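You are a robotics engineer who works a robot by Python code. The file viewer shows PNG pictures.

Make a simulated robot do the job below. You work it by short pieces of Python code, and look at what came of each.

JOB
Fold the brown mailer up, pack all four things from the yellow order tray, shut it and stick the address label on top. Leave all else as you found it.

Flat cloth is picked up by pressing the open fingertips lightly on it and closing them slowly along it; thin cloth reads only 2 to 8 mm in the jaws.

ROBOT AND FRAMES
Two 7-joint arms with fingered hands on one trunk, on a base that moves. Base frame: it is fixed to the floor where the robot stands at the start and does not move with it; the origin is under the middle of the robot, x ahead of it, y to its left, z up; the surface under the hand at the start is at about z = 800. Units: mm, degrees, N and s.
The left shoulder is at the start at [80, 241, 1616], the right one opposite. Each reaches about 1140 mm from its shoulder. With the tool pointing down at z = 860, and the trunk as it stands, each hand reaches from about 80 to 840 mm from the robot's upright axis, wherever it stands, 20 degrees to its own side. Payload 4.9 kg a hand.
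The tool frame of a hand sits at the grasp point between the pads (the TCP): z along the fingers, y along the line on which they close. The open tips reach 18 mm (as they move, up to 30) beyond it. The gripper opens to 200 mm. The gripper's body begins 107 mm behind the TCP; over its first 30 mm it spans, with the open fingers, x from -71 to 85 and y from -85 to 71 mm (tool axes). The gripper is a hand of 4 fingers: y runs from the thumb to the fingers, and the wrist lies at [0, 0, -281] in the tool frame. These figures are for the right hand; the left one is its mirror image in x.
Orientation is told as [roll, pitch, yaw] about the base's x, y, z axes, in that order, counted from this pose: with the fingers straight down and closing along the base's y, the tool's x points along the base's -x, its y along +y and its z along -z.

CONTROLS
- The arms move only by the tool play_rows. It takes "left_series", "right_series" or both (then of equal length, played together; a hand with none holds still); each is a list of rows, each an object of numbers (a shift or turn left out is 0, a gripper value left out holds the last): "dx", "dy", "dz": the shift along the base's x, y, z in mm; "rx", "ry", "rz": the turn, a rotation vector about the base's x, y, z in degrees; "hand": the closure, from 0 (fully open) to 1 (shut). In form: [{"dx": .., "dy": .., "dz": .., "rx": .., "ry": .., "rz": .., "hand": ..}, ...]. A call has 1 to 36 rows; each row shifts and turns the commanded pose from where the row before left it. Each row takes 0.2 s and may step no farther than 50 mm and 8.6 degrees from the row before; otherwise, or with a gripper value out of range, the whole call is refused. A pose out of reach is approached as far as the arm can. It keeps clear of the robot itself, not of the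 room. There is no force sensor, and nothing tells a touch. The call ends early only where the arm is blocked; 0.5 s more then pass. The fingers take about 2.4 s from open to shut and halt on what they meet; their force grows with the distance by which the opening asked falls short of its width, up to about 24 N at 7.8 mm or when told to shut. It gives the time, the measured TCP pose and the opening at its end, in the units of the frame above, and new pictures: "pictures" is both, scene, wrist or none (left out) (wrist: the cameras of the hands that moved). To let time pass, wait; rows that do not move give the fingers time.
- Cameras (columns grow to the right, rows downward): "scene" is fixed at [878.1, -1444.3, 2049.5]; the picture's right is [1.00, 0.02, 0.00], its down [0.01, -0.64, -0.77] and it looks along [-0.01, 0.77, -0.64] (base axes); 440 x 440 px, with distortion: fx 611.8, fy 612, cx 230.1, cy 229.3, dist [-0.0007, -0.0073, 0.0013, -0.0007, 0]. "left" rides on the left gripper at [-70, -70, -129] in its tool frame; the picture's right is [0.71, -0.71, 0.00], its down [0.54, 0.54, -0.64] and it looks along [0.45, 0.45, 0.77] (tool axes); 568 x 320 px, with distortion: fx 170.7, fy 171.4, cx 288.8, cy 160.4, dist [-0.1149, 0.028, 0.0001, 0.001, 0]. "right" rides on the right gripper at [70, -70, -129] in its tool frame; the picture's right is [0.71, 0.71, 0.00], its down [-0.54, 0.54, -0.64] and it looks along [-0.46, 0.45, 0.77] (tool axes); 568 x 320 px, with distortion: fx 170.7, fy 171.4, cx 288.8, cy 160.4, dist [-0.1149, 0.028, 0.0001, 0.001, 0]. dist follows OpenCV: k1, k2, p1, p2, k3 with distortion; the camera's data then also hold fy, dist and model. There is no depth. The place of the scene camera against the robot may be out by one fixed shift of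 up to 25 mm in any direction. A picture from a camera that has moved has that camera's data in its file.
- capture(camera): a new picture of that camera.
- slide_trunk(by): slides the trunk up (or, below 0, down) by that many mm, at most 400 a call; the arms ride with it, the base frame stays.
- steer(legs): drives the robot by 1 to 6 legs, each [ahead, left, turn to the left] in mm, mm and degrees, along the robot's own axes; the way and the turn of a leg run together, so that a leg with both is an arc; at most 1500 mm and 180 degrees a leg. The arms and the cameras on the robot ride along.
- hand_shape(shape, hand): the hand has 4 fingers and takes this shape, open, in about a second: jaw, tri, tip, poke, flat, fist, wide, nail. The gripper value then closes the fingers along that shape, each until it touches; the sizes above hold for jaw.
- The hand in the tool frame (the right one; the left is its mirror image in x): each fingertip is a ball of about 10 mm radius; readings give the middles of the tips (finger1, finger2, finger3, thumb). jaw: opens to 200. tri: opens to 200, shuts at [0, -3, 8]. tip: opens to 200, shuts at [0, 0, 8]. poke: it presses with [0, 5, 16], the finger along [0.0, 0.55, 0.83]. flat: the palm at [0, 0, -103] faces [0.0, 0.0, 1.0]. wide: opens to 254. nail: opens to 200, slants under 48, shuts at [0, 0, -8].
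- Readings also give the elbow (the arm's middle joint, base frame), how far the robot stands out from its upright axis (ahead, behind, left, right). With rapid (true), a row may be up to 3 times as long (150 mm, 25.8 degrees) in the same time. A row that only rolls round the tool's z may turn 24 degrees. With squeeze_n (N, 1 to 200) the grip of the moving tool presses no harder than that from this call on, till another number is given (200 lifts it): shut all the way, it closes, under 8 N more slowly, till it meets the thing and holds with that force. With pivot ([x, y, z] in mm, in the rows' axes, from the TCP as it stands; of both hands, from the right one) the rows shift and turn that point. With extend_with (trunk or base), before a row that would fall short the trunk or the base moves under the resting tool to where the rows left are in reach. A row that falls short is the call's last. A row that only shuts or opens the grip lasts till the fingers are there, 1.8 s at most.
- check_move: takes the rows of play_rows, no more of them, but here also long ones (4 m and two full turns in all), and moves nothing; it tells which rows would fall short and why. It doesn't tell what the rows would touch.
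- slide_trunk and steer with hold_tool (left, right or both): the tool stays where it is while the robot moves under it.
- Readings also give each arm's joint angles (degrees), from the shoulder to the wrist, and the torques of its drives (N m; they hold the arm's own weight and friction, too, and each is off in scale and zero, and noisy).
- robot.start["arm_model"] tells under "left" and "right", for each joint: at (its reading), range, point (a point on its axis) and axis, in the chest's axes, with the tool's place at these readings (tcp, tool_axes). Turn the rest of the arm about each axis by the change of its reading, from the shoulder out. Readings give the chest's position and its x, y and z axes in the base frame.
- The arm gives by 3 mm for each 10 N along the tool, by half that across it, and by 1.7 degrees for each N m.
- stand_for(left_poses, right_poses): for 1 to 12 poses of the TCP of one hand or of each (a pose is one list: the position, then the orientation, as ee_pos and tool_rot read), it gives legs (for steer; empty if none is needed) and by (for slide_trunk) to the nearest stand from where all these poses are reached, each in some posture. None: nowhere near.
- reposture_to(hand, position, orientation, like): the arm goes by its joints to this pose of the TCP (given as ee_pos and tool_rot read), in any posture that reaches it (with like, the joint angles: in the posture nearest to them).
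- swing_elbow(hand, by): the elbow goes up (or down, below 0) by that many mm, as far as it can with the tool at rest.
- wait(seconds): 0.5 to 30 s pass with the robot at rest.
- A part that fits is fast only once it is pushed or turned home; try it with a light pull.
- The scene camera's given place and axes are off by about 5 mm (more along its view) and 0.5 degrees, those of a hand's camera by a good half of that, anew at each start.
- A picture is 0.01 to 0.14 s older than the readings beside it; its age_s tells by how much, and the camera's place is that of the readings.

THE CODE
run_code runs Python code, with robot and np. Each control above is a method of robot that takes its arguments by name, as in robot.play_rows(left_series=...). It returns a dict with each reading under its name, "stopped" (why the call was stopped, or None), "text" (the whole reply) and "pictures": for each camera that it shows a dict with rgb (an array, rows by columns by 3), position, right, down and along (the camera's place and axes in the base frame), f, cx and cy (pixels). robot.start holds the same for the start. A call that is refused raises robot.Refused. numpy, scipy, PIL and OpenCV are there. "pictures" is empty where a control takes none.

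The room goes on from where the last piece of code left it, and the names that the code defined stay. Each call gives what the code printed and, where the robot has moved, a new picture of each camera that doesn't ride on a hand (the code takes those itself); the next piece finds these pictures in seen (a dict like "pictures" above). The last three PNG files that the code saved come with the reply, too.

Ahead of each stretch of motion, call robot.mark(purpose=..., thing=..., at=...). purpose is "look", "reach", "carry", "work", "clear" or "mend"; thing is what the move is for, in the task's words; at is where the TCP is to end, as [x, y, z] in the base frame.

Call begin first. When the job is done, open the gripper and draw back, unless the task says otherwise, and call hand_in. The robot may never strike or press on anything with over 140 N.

Request:
begin()

```text
The code runs in /workdir/runs/start0.
t: 0.0
left_ee_pos: [644.6, 431.1, 1065.3]
left_tool_rot: [0.0, 0.0, 0.0]
left_gripper_width: 199.9
left_shape: jaw
left_fingertips: [[-109.2, 0.1, 7.7], [0.5, 110.9, 8.1], [109.7, 0.2, 8.4], [0.5, -110.0, 8.0]]
left_joint angles: [14.1, 21.0, 6.0, 94.1, -2.3, -114.8, 69.3]
left_joint torques: [-0.16, 29.04, -0.84, 11.43, -0.13, 0.16, 0.1]
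left_elbow: [270.5, 296.0, 1215.1]
right_ee_pos: [658.1, -157.8, 1010.8]
right_tool_rot: [0.0, 0.2, -0.1]
right_gripper_width: 199.7
right_shape: jaw
right_fingertips: [[109.2, -0.2, 8.2], [-0.4, 108.5, 7.7], [-108.5, -0.2, 8.4], [0.5, -110.0, 7.5]]
right_joint angles: [-2.0, 17.8, -7.9, 90.8, 2.5, -108.3, -79.6]
right_joint torques: [-2.9, 29.93, 1.52, 13.83, -0.27, -0.17, 0.14]
right_elbow: [252.9, -229.1, 1201.5]
trunk travel left (down, up): [-633.0, 207.0]
robot x, y, heading: [2.0, 0.1, 0.1]
stands out: [779.0, 300.0, 552.0, 321.0]
chest position: [6.9, 0.9, 1616.7]
chest axes: [[1.0, 0.0, -0.0041], [0.0, 1.0, -0.0008], [0.0041, 0.0008, 1.0]]
at 0 s; pictures: scene
```

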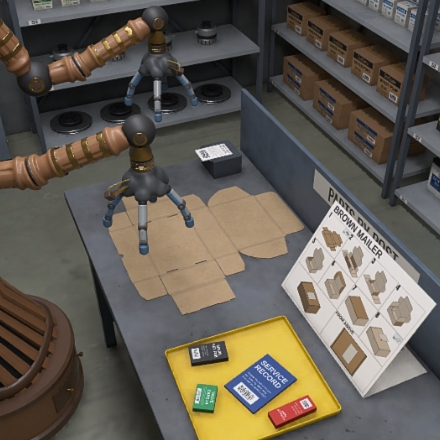

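```python
from PIL import Image
import cv2, json
print(robot.start.keys())
print(json.dumps(robot.start['arm_model'], default=lambda o:o.tolist() if hasattr(o,'tolist') else str(o)))
def save(pic, name, s=1):
    im=Image.fromarray(pic['rgb'])
    if s!=1: im=im.resize((int(im.width*s),int(im.height*s)),Image.LANCZOS)
    im.save(name)
P={}
for c in ['scene','left','right']:
    r=robot.capture(camera=c)
    P[c]=r['pictures'][c]
    print(c,{k:v for k,v in P[c].items() if k!='rgb'})
save(P['scene'],'s.png',3)
save(P['left'],'l.png',2.5)
save(P['right'],'r.png',2.5)
```

```text
dict_keys(['stopped', 'text', 't', 'left_ee_pos', 'left_tool_rot', 'left_gripper_width', 'left_shape', 'left_fingertips', 'left_joint angles', 'left_joint torques', 'left_elbow', 'right_ee_pos', 'right_tool_rot', 'right_gripper_width', 'right_shape', 'right_fingertips', 'right_joint angles', 'right_joint torques', 'right_elbow', 'trunk travel left (down, up)', 'robot x, y, heading', 'stands out', 'chest position', 'chest axes', 'pictures', 'arm_model'])
{"left": {"at": [14.1, 20.96, 6.03, 94.13, -2.31, -114.8, 69.28], "range": [[-107.0, 107.0], [-66.0, 124.0], [-147.0, 147.0], [2.0, 147.0], [-164.0, 164.0], [-115.0, 115.0], [-172.0, 172.0]], "point": [[72.9, 239.6, 110.9], [73.3, 239.7, 0.6], [120.4, 251.5, -124.4], [266.4, 292.6, -401.4], [395.2, 339.6, -382.6], [632.7, 429.6, -263.1], [633.2, 429.6, -333.1]], "axis": [[-0.0041, -0.0008, 1.0], [0.2437, -0.9699, 0.0003], [-0.3507, -0.0879, 0.9324], [0.3373, -0.9406, 0.0383], [-0.8461, -0.3208, -0.4257], [0.3537, -0.9354, 0.0018], [-0.0071, -0.0007, 1.0]], "slides": [false, false, false, false, false, false, false], "tcp": [634.7, 429.8, -543.8], "tool_axes": [[-1.0, 0.0001, -0.0071], [0.0001, 1.0, 0.0007], [0.0071, 0.0007, -1.0]]}, "right": {"at":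 [-2.03, 17.8, -7.92, 90.82, 2.51, -108.27, -79.63], "range": [[-107.0, 107.0], [-66.0, 124.0], [-147.0, 147.0], [2.0, 147.0], [-164.0, 164.0], [-115.0, 115.0], [-172.0, 172.0]], "point": [[72.9, -242.2, 110.6], [73.3, -242.2, 0.3], [114.9, -240.6, -127.3], [250.5, -229.9, -412.2], [387.0, -206.8, -409.1], [648.5, -158.9, -319.2], [649.0, -158.9, -389.2]], "axis": [[0.0041, 0.0008, -1.0], [0.0354, -0.9994, -0.0006], [0.3095, 0.0115, -0.9508], [0.1659, -0.9852, 0.0421], [0.9318, 0.1706, 0.3203], [0.1799, -0.9837, 0.0005], [0.0072, 0.0008, -1.0]], "slides": [false, false, false, false, false, false, false], "tcp": [650.5, -158.7, -599.9], "tool_axes": [[-1.0, 0.0001, -0.0072], [0.0001, 1.0, 0.0008], [0.0072, 0.0008, -1.0]]}}
scene {'position': array([  878.1, -1444.3,  2049.5]), 'right': array([0.9999, 0.0151, 0.    ]), 'down': array([ 0.0096, -0.6373, -0.7705]), 'along': array([-0.0116,  0.7705, -0.6374]), 'f': 611.8, 'cx': 230.1, 'cy': 229.3, 'fy': 612.0, 'dist': array([-0.0007, -0.0073,  0.0013, -0.0007,  0.    ]), 'model': 'radial', 'age_s': 0.103}
left {'position': array([ 713. ,  362.2, 1193.6]), 'right': array([-0.7075, -0.7067,  0.0012]), 'down': array([-0.541 ,  0.5426,  0.6426]), 'along': array([-0.4549,  0.454 , -0.7662]), 'f': 170.7, 'cx': 288.8, 'cy': 160.4, 'fy': 171.4, 'dist': array([-1.149e-01,  2.800e-02,  1.000e-04,  1.000e-03,  0.000e+00]), 'model': 'radial', 'age_s': 0.081}
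right {'position': array([ 589.8, -226.7, 1140.2]), 'right': array([-0.7071,  0.7071,  0.0011]), 'down': array([0.5418, 0.5409, 0.6433]), 'along': array([ 0.4543,  0.4555, -0.7656]), 'f': 170.7, 'cx': 288.8, 'cy': 160.4, 'fy': 171.4, 'dist': array([-1.149e-01,  2.800e-02,  1.000e-04,  1.000e-03,  0.000e+00]), 'model': 'radial', 'age_s': 0.101}
at 0 s; pictures: s.png, l.png, r.png
```

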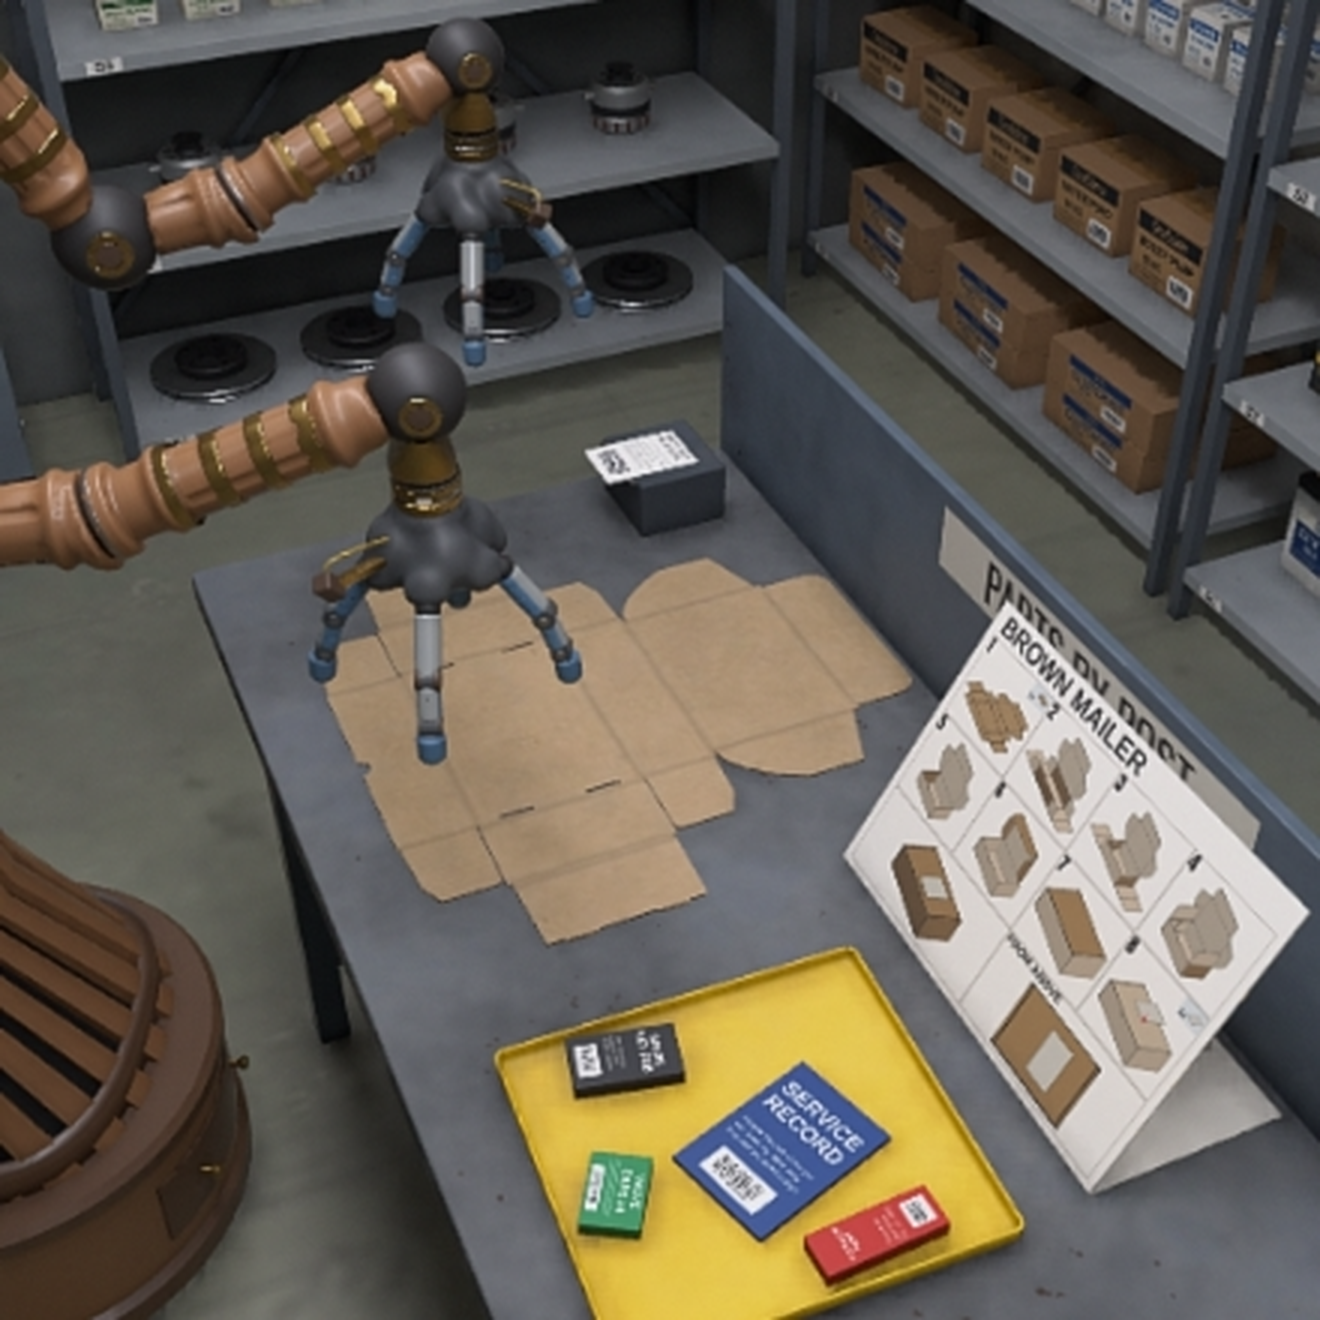

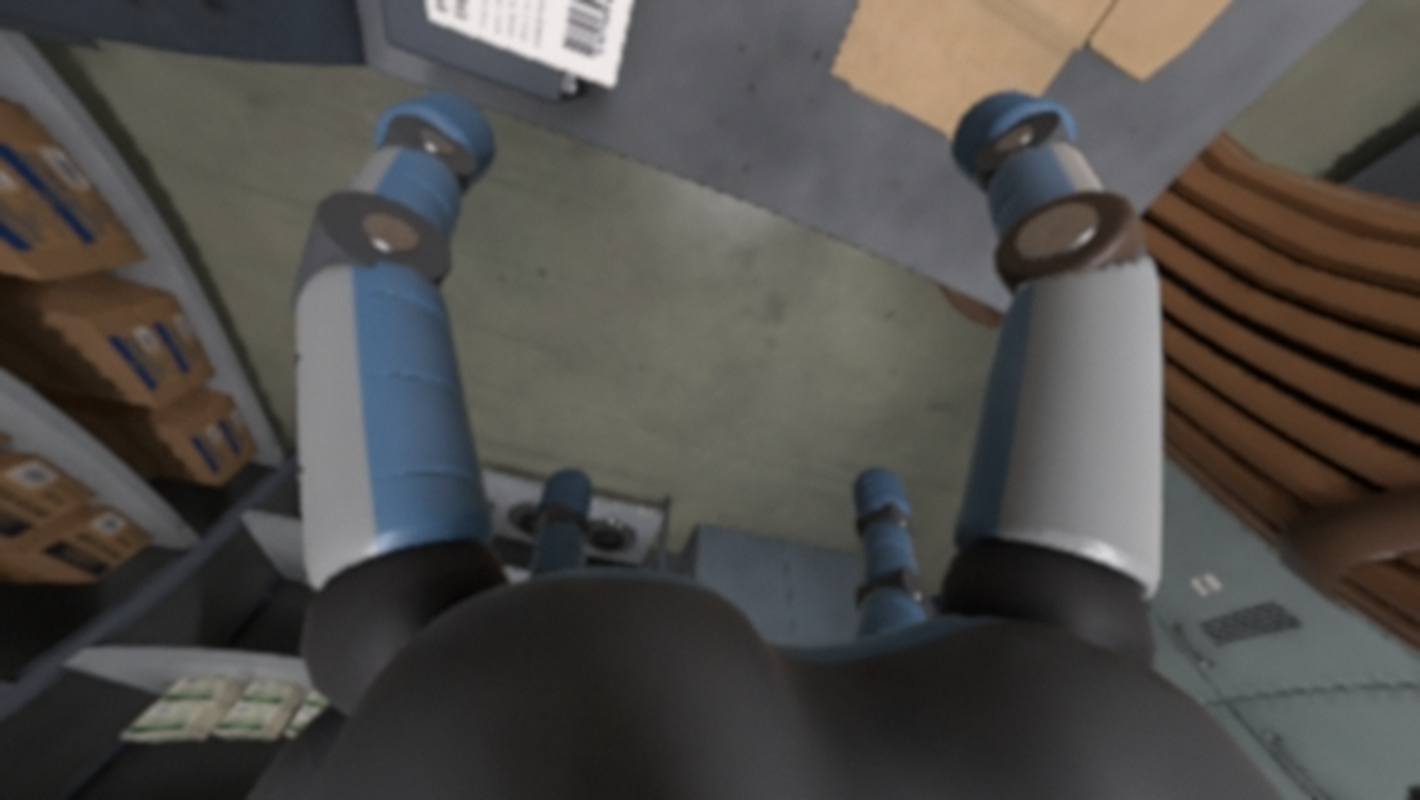

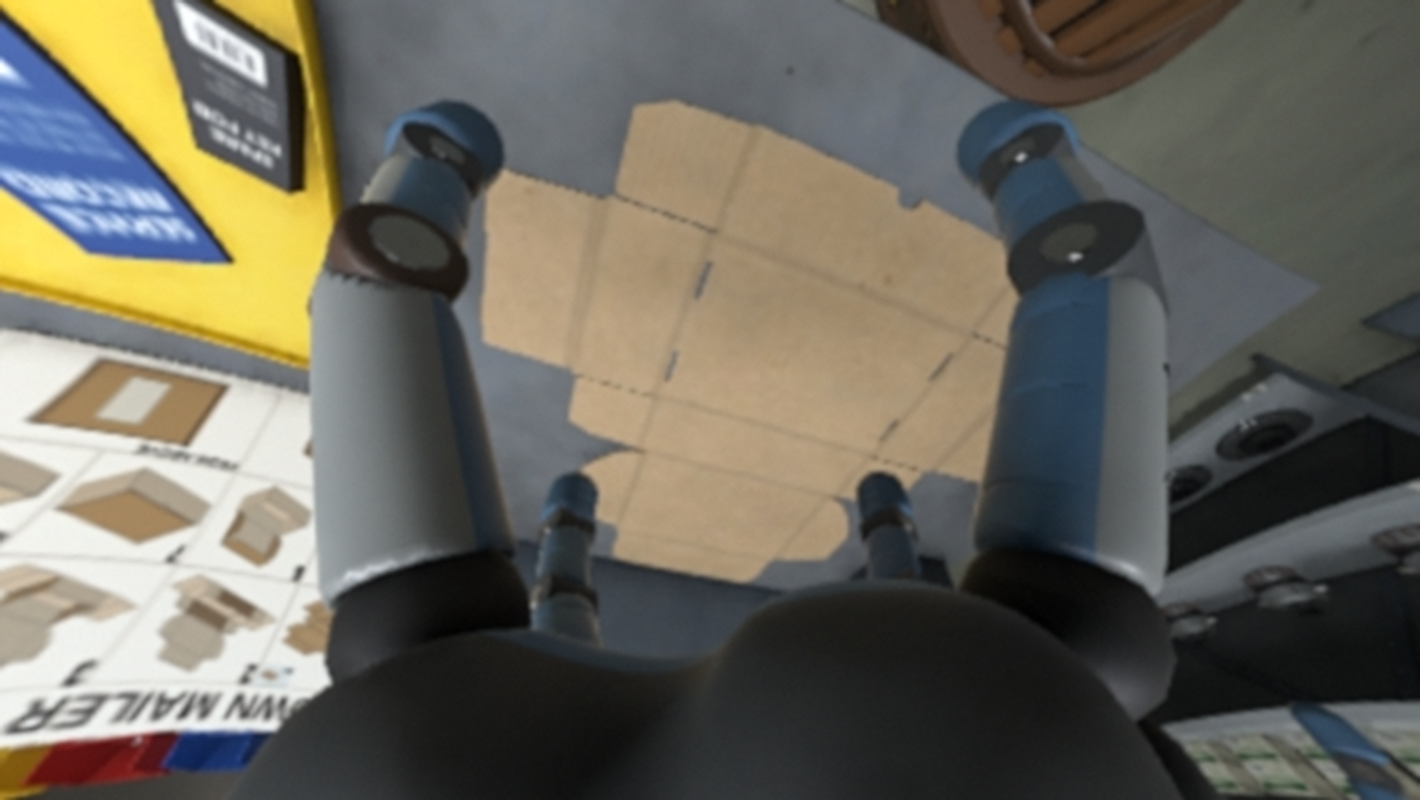

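```python
import time
def cap(c,n=1):
    ps=[robot.capture(camera=c)['pictures'][c] for i in range(n)]
    p=dict(ps[0]); p['rgb']=np.mean([q['rgb'].astype(np.float32) for q in ps],0).round().astype(np.uint8)
    return p
def KD(p):
    K=np.array([[p['f'],0,p['cx']],[0,p.get('fy',p['f']),p['cy']],[0,0,1.]])
    return K,np.array(p['dist'],float)
def Rof(p):
    R=np.array([p['right'],p['down'],p['along']],float)
    u,s,vt=np.linalg.svd(R); return u@vt
def proj(p,X):
    X=np.asarray(X,float); sh=X.shape[:-1]
    Xc=(X.reshape(-1,3)-p['position'])@Rof(p).T
    K,D=KD(p)
    x=Xc[:,0]/Xc[:,2]; y=Xc[:,1]/Xc[:,2]; r2=x*x+y*y
    k=1+D[0]*r2+D[1]*r2*r2+D[4]*r2**3
    xd=x*k+2*D[2]*x*y+D[3]*(r2+2*x*x); yd=y*k+D[2]*(r2+2*y*y)+2*D[3]*x*y
    uv=np.stack([K[0,0]*xd+K[0,2],K[1,1]*yd+K[1,2]],1)
    uv[Xc[:,2]<=1]=-1e4
    return uv.reshape(sh+(2,))
def ray(p,uv):
    K,D=KD(p)
    uv=np.asarray(uv,float).reshape(-1,1,2)
    n=cv2.undistortPointsIter(uv,K,D,None,None,(3,100,1e-9)).reshape(-1,2)
    d=np.c_[n,np.ones(len(n))]@Rof(p)
    return d/np.linalg.norm(d,axis=1,keepdims=True)
def onz(p,uv,z):
    d=ray(p,uv); t=(z-p['position'][2])/d[:,2]
    return p['position']+d*t[:,None]
def tri(ps,uvs):
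    A=np.zeros((3,3));b=np.zeros(3);L=[]
    for p,uv in zip(ps,uvs):
        d=ray(p,uv)[0];M=np.eye(3)-np.outer(d,d);A+=M;b+=M@p['position'];L.append((M,p['position']))
    X=np.linalg.solve(A,b)
    return X,[float(np.linalg.norm(M@(X-c))) for M,c in L]
def warp(p,O,U,V,ur,vr,s):
    us=np.arange(ur[0],ur[1],1/s); vs=np.arange(vr[0],vr[1],1/s)
    X=np.asarray(O,float)+us[None,:,None]*np.asarray(U,float)+vs[:,None,None]*np.asarray(V,float)
    uv=proj(p,X).astype(np.float32)
    return cv2.remap(p['rgb'],uv[...,0],uv[...,1],cv2.INTER_CUBIC)
def crop(p,box,s,name=None):
    im=Image.fromarray(p['rgb']).crop(box); im=im.resize((int(im.width*s),int(im.height*s)),Image.BICUBIC)
    if name: im.save(name)
    return im
S0=cap('scene',12); R0=cap('right',12); L0=cap('left',12)
print(np.abs(S0['rgb'].astype(int)-P['scene']['rgb']).mean())
crop(S0,(275,190,440,405),6,'a.png')
def top(p,z,xr,yr,s,name=None,grid=50):
    # picture: right=+x, up=+y
    im=warp(p,[0,0,z],[1,0,0],[0,-1,0],xr,(-yr[1],-yr[0]),s).copy()
    if grid:
        for x in range(int(np.ceil(xr[0]/grid)*grid),int(xr[1]),grid):
            u=int((x-xr[0])*s); cv2.putText(im,str(x),(u+2,12),0,0.4,(255,255,0),1)
            for y in range(int(np.ceil(yr[0]/grid)*grid),int(yr[1]),grid):
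                v=int((yr[1]-y)*s); cv2.drawMarker(im,(u,v),(0,255,255),cv2.MARKER_CROSS,7,1)
                if x<xr[0]+grid: cv2.putText(im,str(y),(2,v-2),0,0.4,(255,255,0),1)
    if name: Image.fromarray(im).save(name)
    return im
top(S0,800,(400,1200),(-750,450),1.2,'b.png')
top(R0,800,(400,1200),(-750,450),1.2,'c.png')
```

```text
0.5923415977961433
at 0 s; pictures: a.png, b.png, c.png
```

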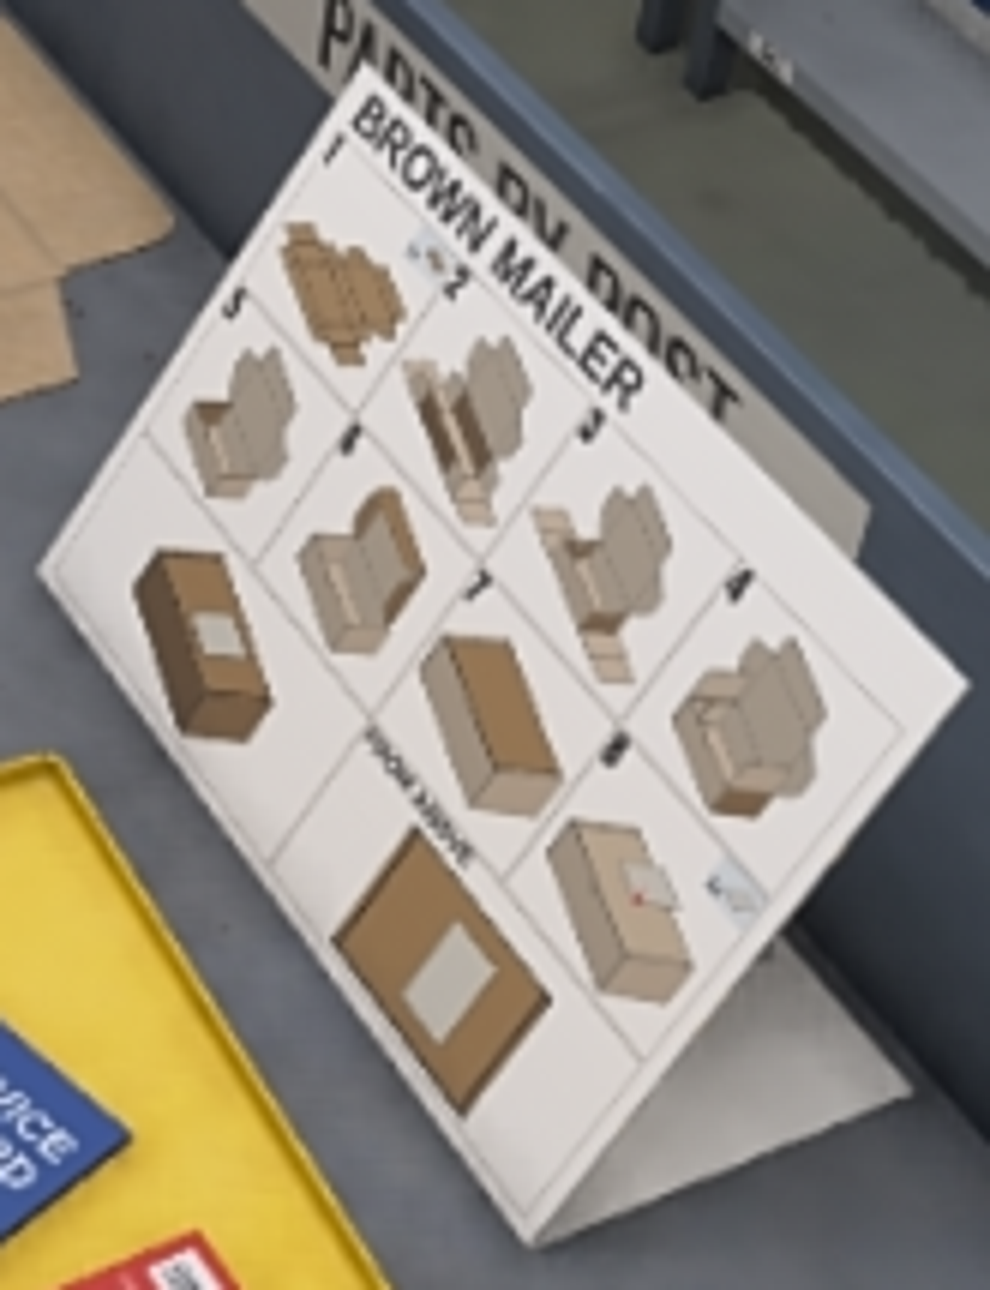

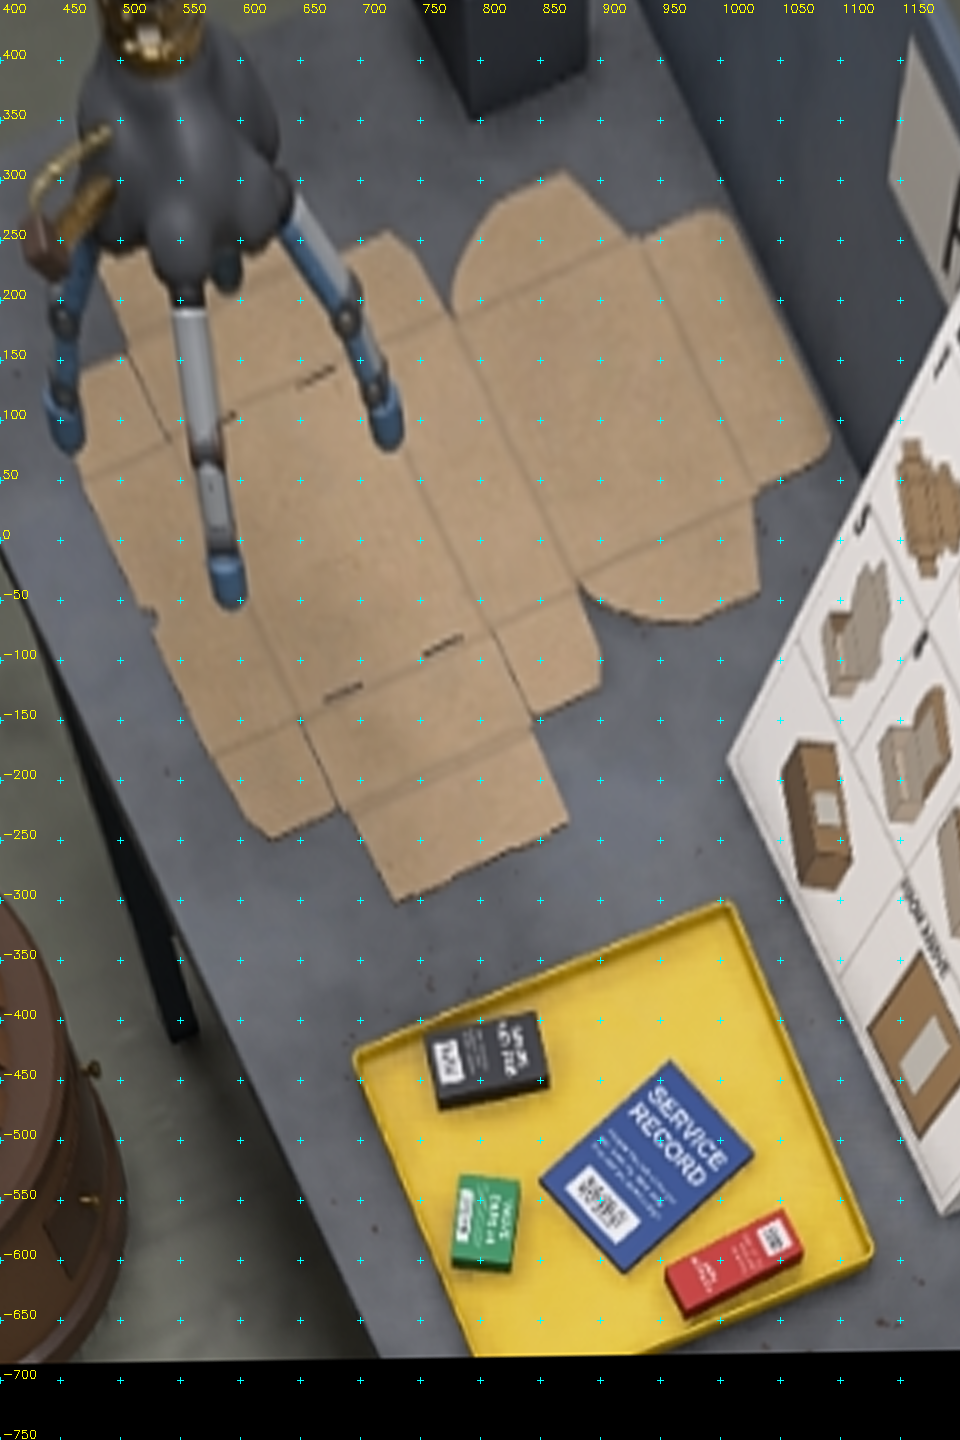

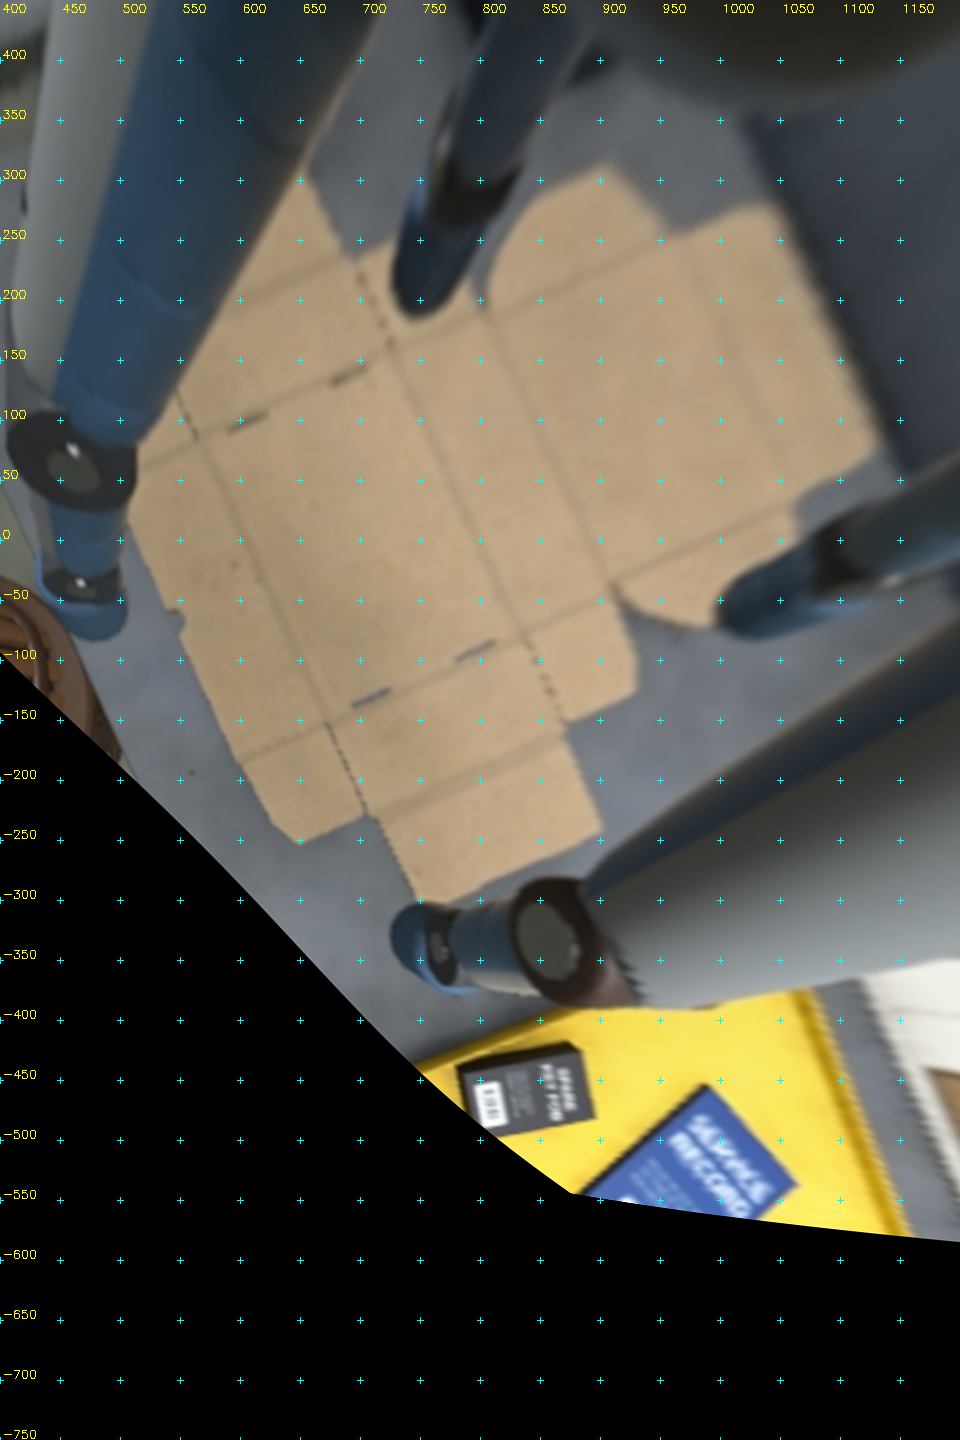

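```python
src=np.float32([[275+365/6,190+65/6],[275+970/6,190+683/6],[275+533/6,190+1247/6],[275+38/6,190+570/6]])-0.5
dst=np.float32([[0,0],[1400,0],[1400,1000],[0,1000]])
H=cv2.getPerspectiveTransform(src,dst)
Image.fromarray(cv2.warpPerspective(S0['rgb'],H,(1400,1000),flags=cv2.INTER_LANCZOS4)).save('a.png')
from scipy.spatial.transform import Rotation as Rot
R0T=np.diag([-1.,1,-1])
def Rtool(rpy): return Rot.from_euler('xyz',rpy,degrees=True).as_matrix()@R0T
def rpy_of(R): return Rot.from_matrix(R@R0T.T).as_euler('xyz',degrees=True)
def tipsW(st,h): return np.array(st[h+'_ee_pos'])+np.array(st[h+'_fingertips'])@Rtool(st[h+'_tool_rot']).T
st=robot.start
def overlay(p,pts,box,s,col=(255,0,0)):
    im=np.array(crop(p,box,s))
    for uv in proj(p,pts):
        cv2.drawMarker(im,(int((uv[0]+.5-box[0])*s),int((uv[1]+.5-box[1])*s)),col,cv2.MARKER_CROSS,12,1)
    return im
T=np.r_[tipsW(st,'left'),tipsW(st,'right')]
print(T,proj(S0,T))
Image.fromarray(overlay(S0,T,(90,170,220,270),10)).save('b.png')
Image.fromarray(overlay(S0,T,(100,40,230,140),10)).save('c.png')
```

```text
[[ 753.8         431.2        1057.6       ]
 [ 644.1         542.         1057.2       ]
 [ 534.9         431.3        1056.9       ]
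 [ 644.1         321.1        1057.3       ]
 [ 548.87185924 -157.80936104 1002.98122909]
 [ 658.66248711  -49.30081647 1003.09865065]
 [ 766.56950323 -158.18931549 1002.0213155 ]
 [ 657.38183784 -267.79891411 1003.30179102]] [[201.83769981 102.1614947 ]
 [172.46443757  87.12536368]
 [137.56844207 101.87241832]
 [166.52512456 118.08876492]
 [116.0265443  223.1866561 ]
 [160.51149839 199.53657936]
 [196.13947101 224.28778966]
 [151.2773522  250.37646833]]
at 0 s; pictures: a.png, b.png, c.png
```

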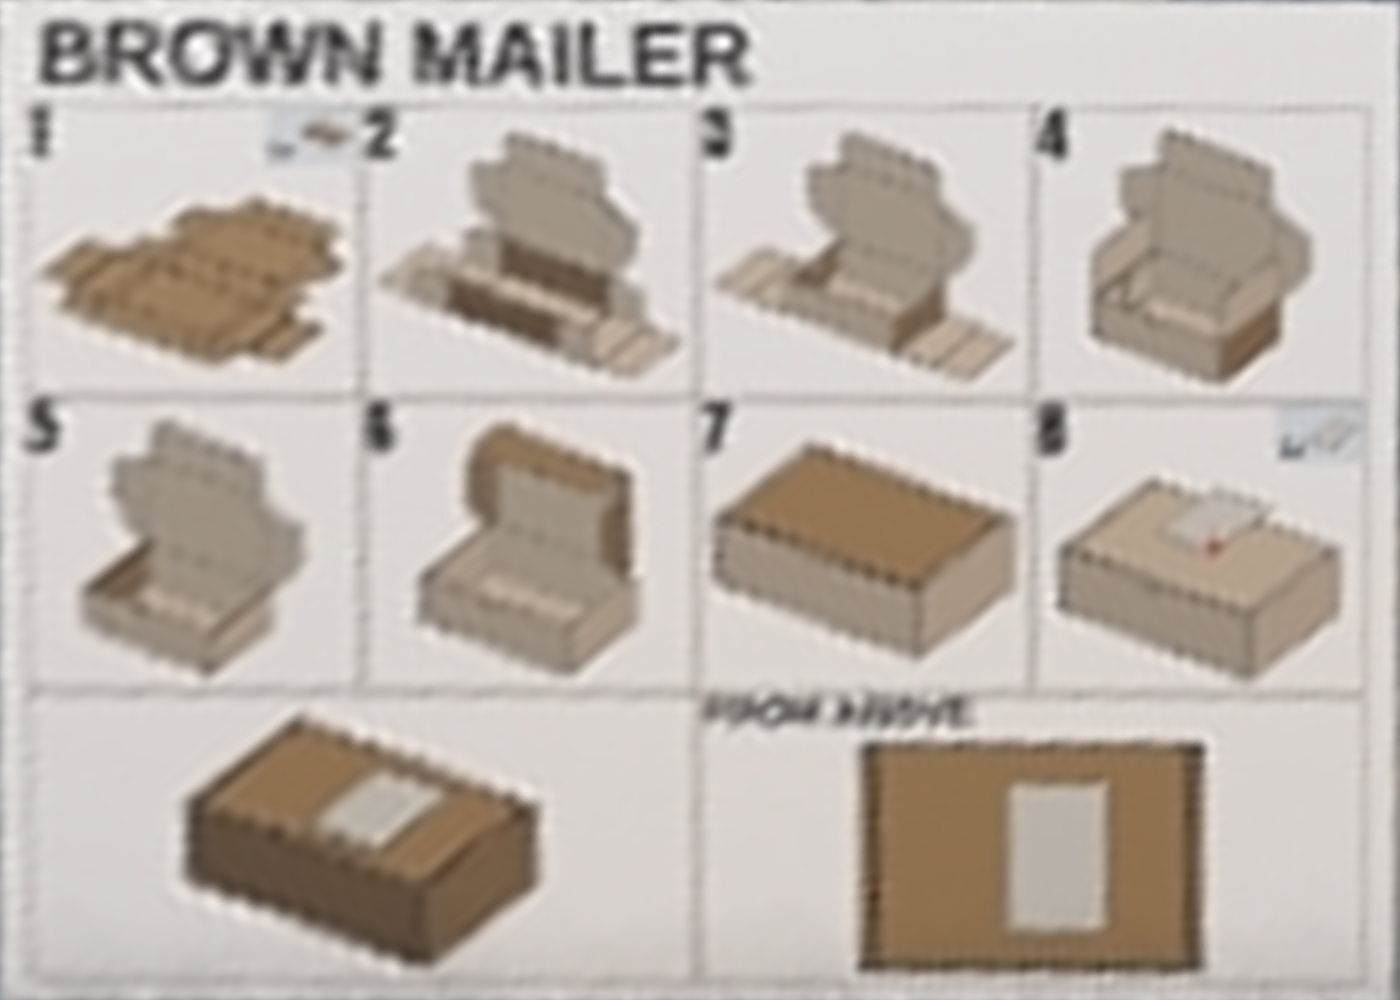

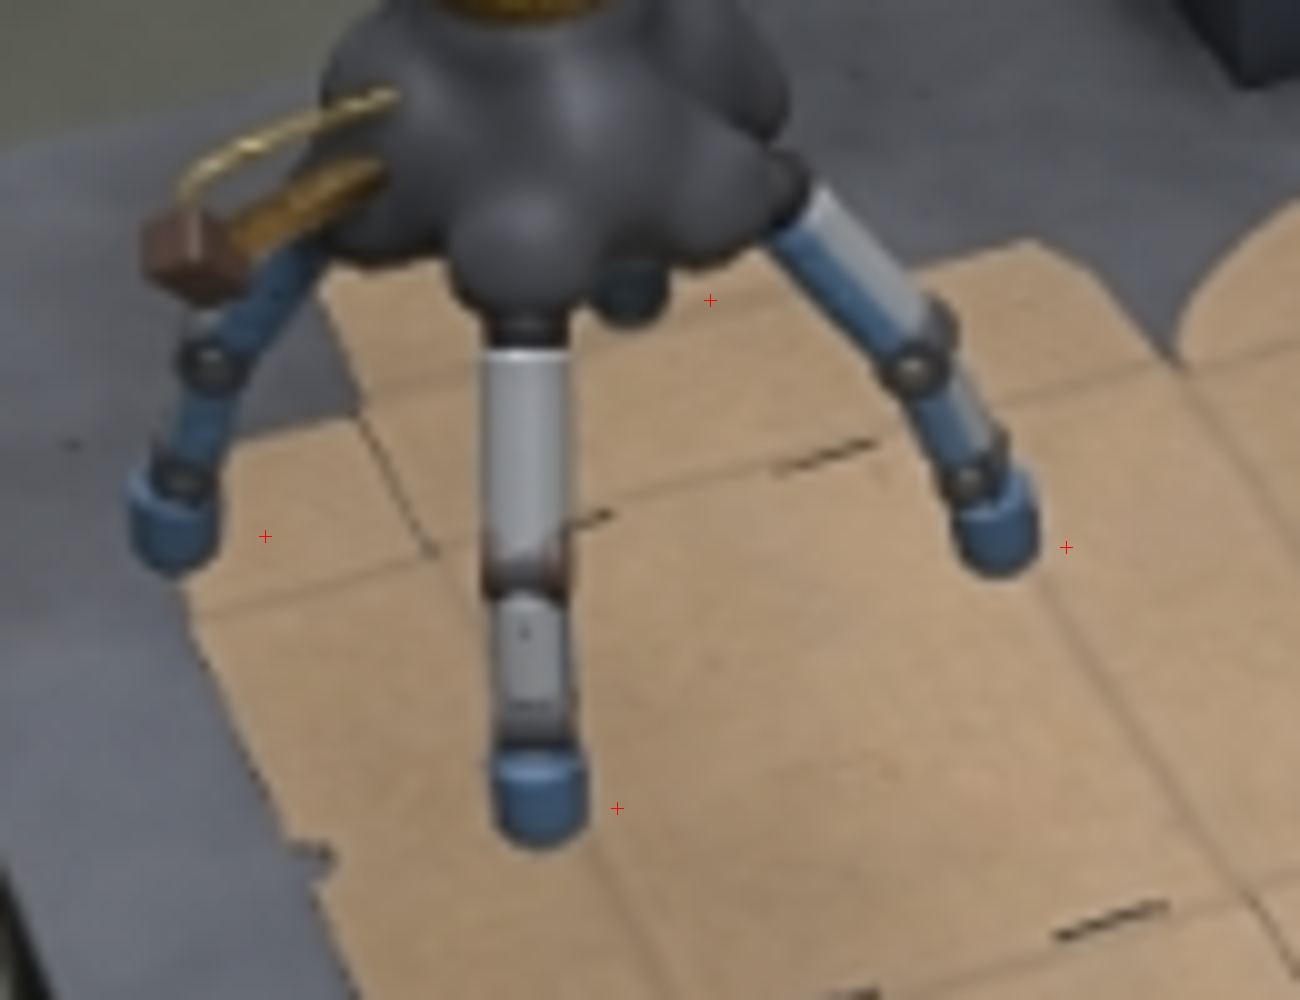

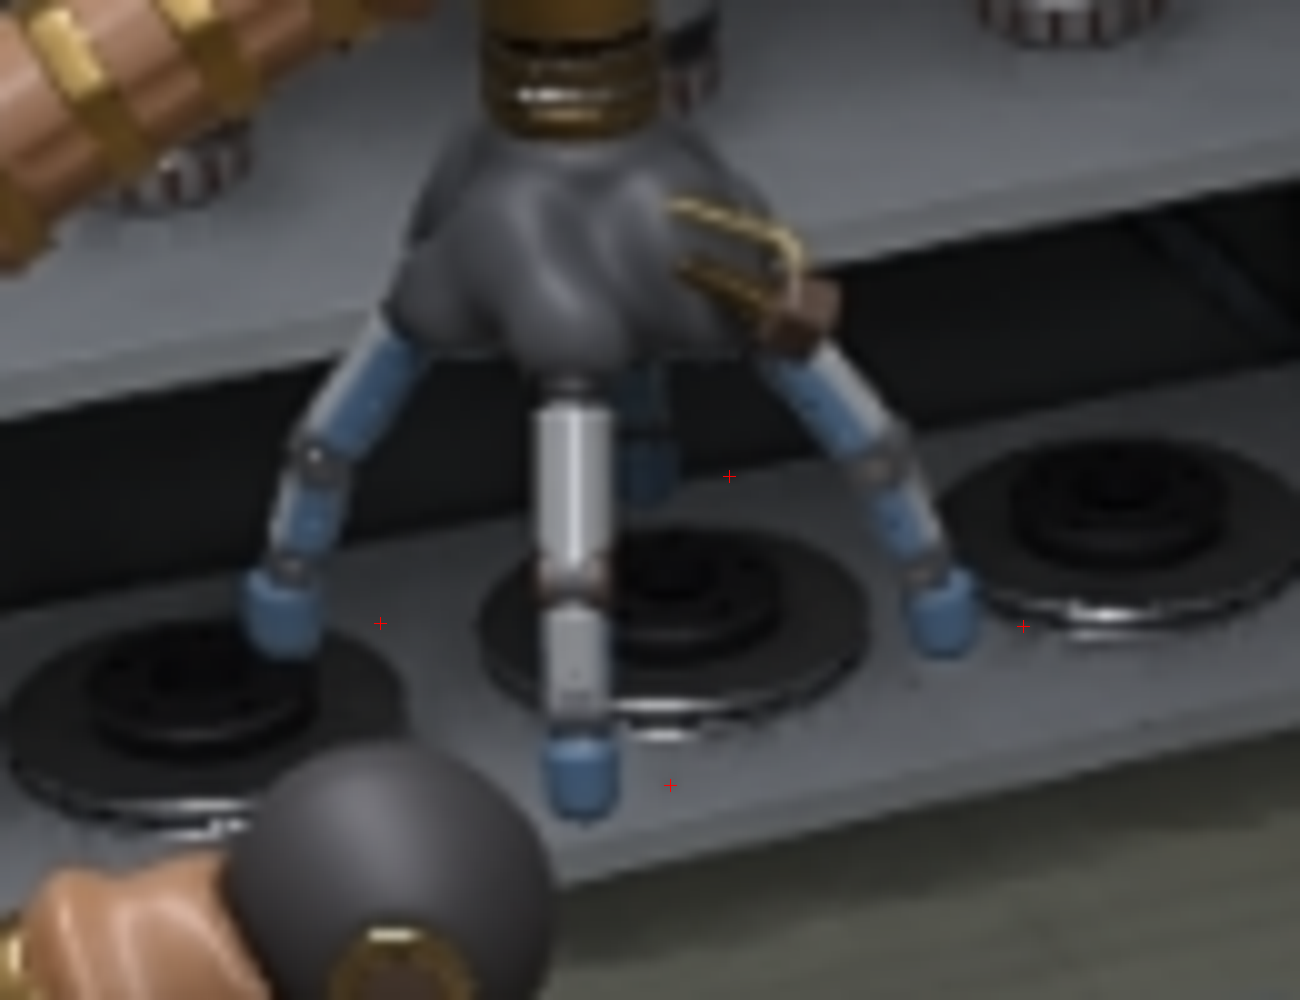

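```python
S0c=dict(S0); S0c['position']=S0['position']+np.array([22,0,0.])
def frame(o,a):
    c,s=np.cos(np.radians(a)),np.sin(np.radians(a))
    return np.array(o,float),np.array([[c,-s,0],[s,c,0],[0,0,1.]])
BO,BR=frame([700,0,800],24.5)
def btop(p,z,ur,vr,s,name=None,grid=50,gain=1,O=None,R=None):
    O=BO if O is None else O; R=BR if R is None else R
    im=warp(p,O+[0,0,z],R[:,0],-R[:,1],ur,(-vr[1],-vr[0]),s).copy()
    if gain!=1:
        m=np.median(im.reshape(-1,3),0); im=np.clip((im-m)*gain+m,0,255).astype(np.uint8)
    if grid:
        for x in range(int(np.ceil(ur[0]/grid)*grid),int(ur[1]),grid):
            u=int((x-ur[0])*s); cv2.putText(im,str(x),(u+2,12),0,0.45,(255,255,0),1)
            for y in range(int(np.ceil(vr[0]/grid)*grid),int(vr[1]),grid):
                v=int((vr[1]-y)*s); cv2.drawMarker(im,(u,v),(0,255,255),cv2.MARKER_CROSS,7,1)
                if x<ur[0]+grid: cv2.putText(im,str(y),(2,v-2),0,0.45,(255,255,0),1)
    if name: Image.fromarray(im).save(name)
    return im
btop(S0c,0,(-250,450),(-325,325),2,'a.png',gain=1.5)
btop(R0,0,(-250,450),(-325,325),2,'b.png',gain=1.5)
btop(L0,0,(-250,450),(50,600),2,'c.png')
```

```text
at 0 s; pictures: a.png, b.png, c.png
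```

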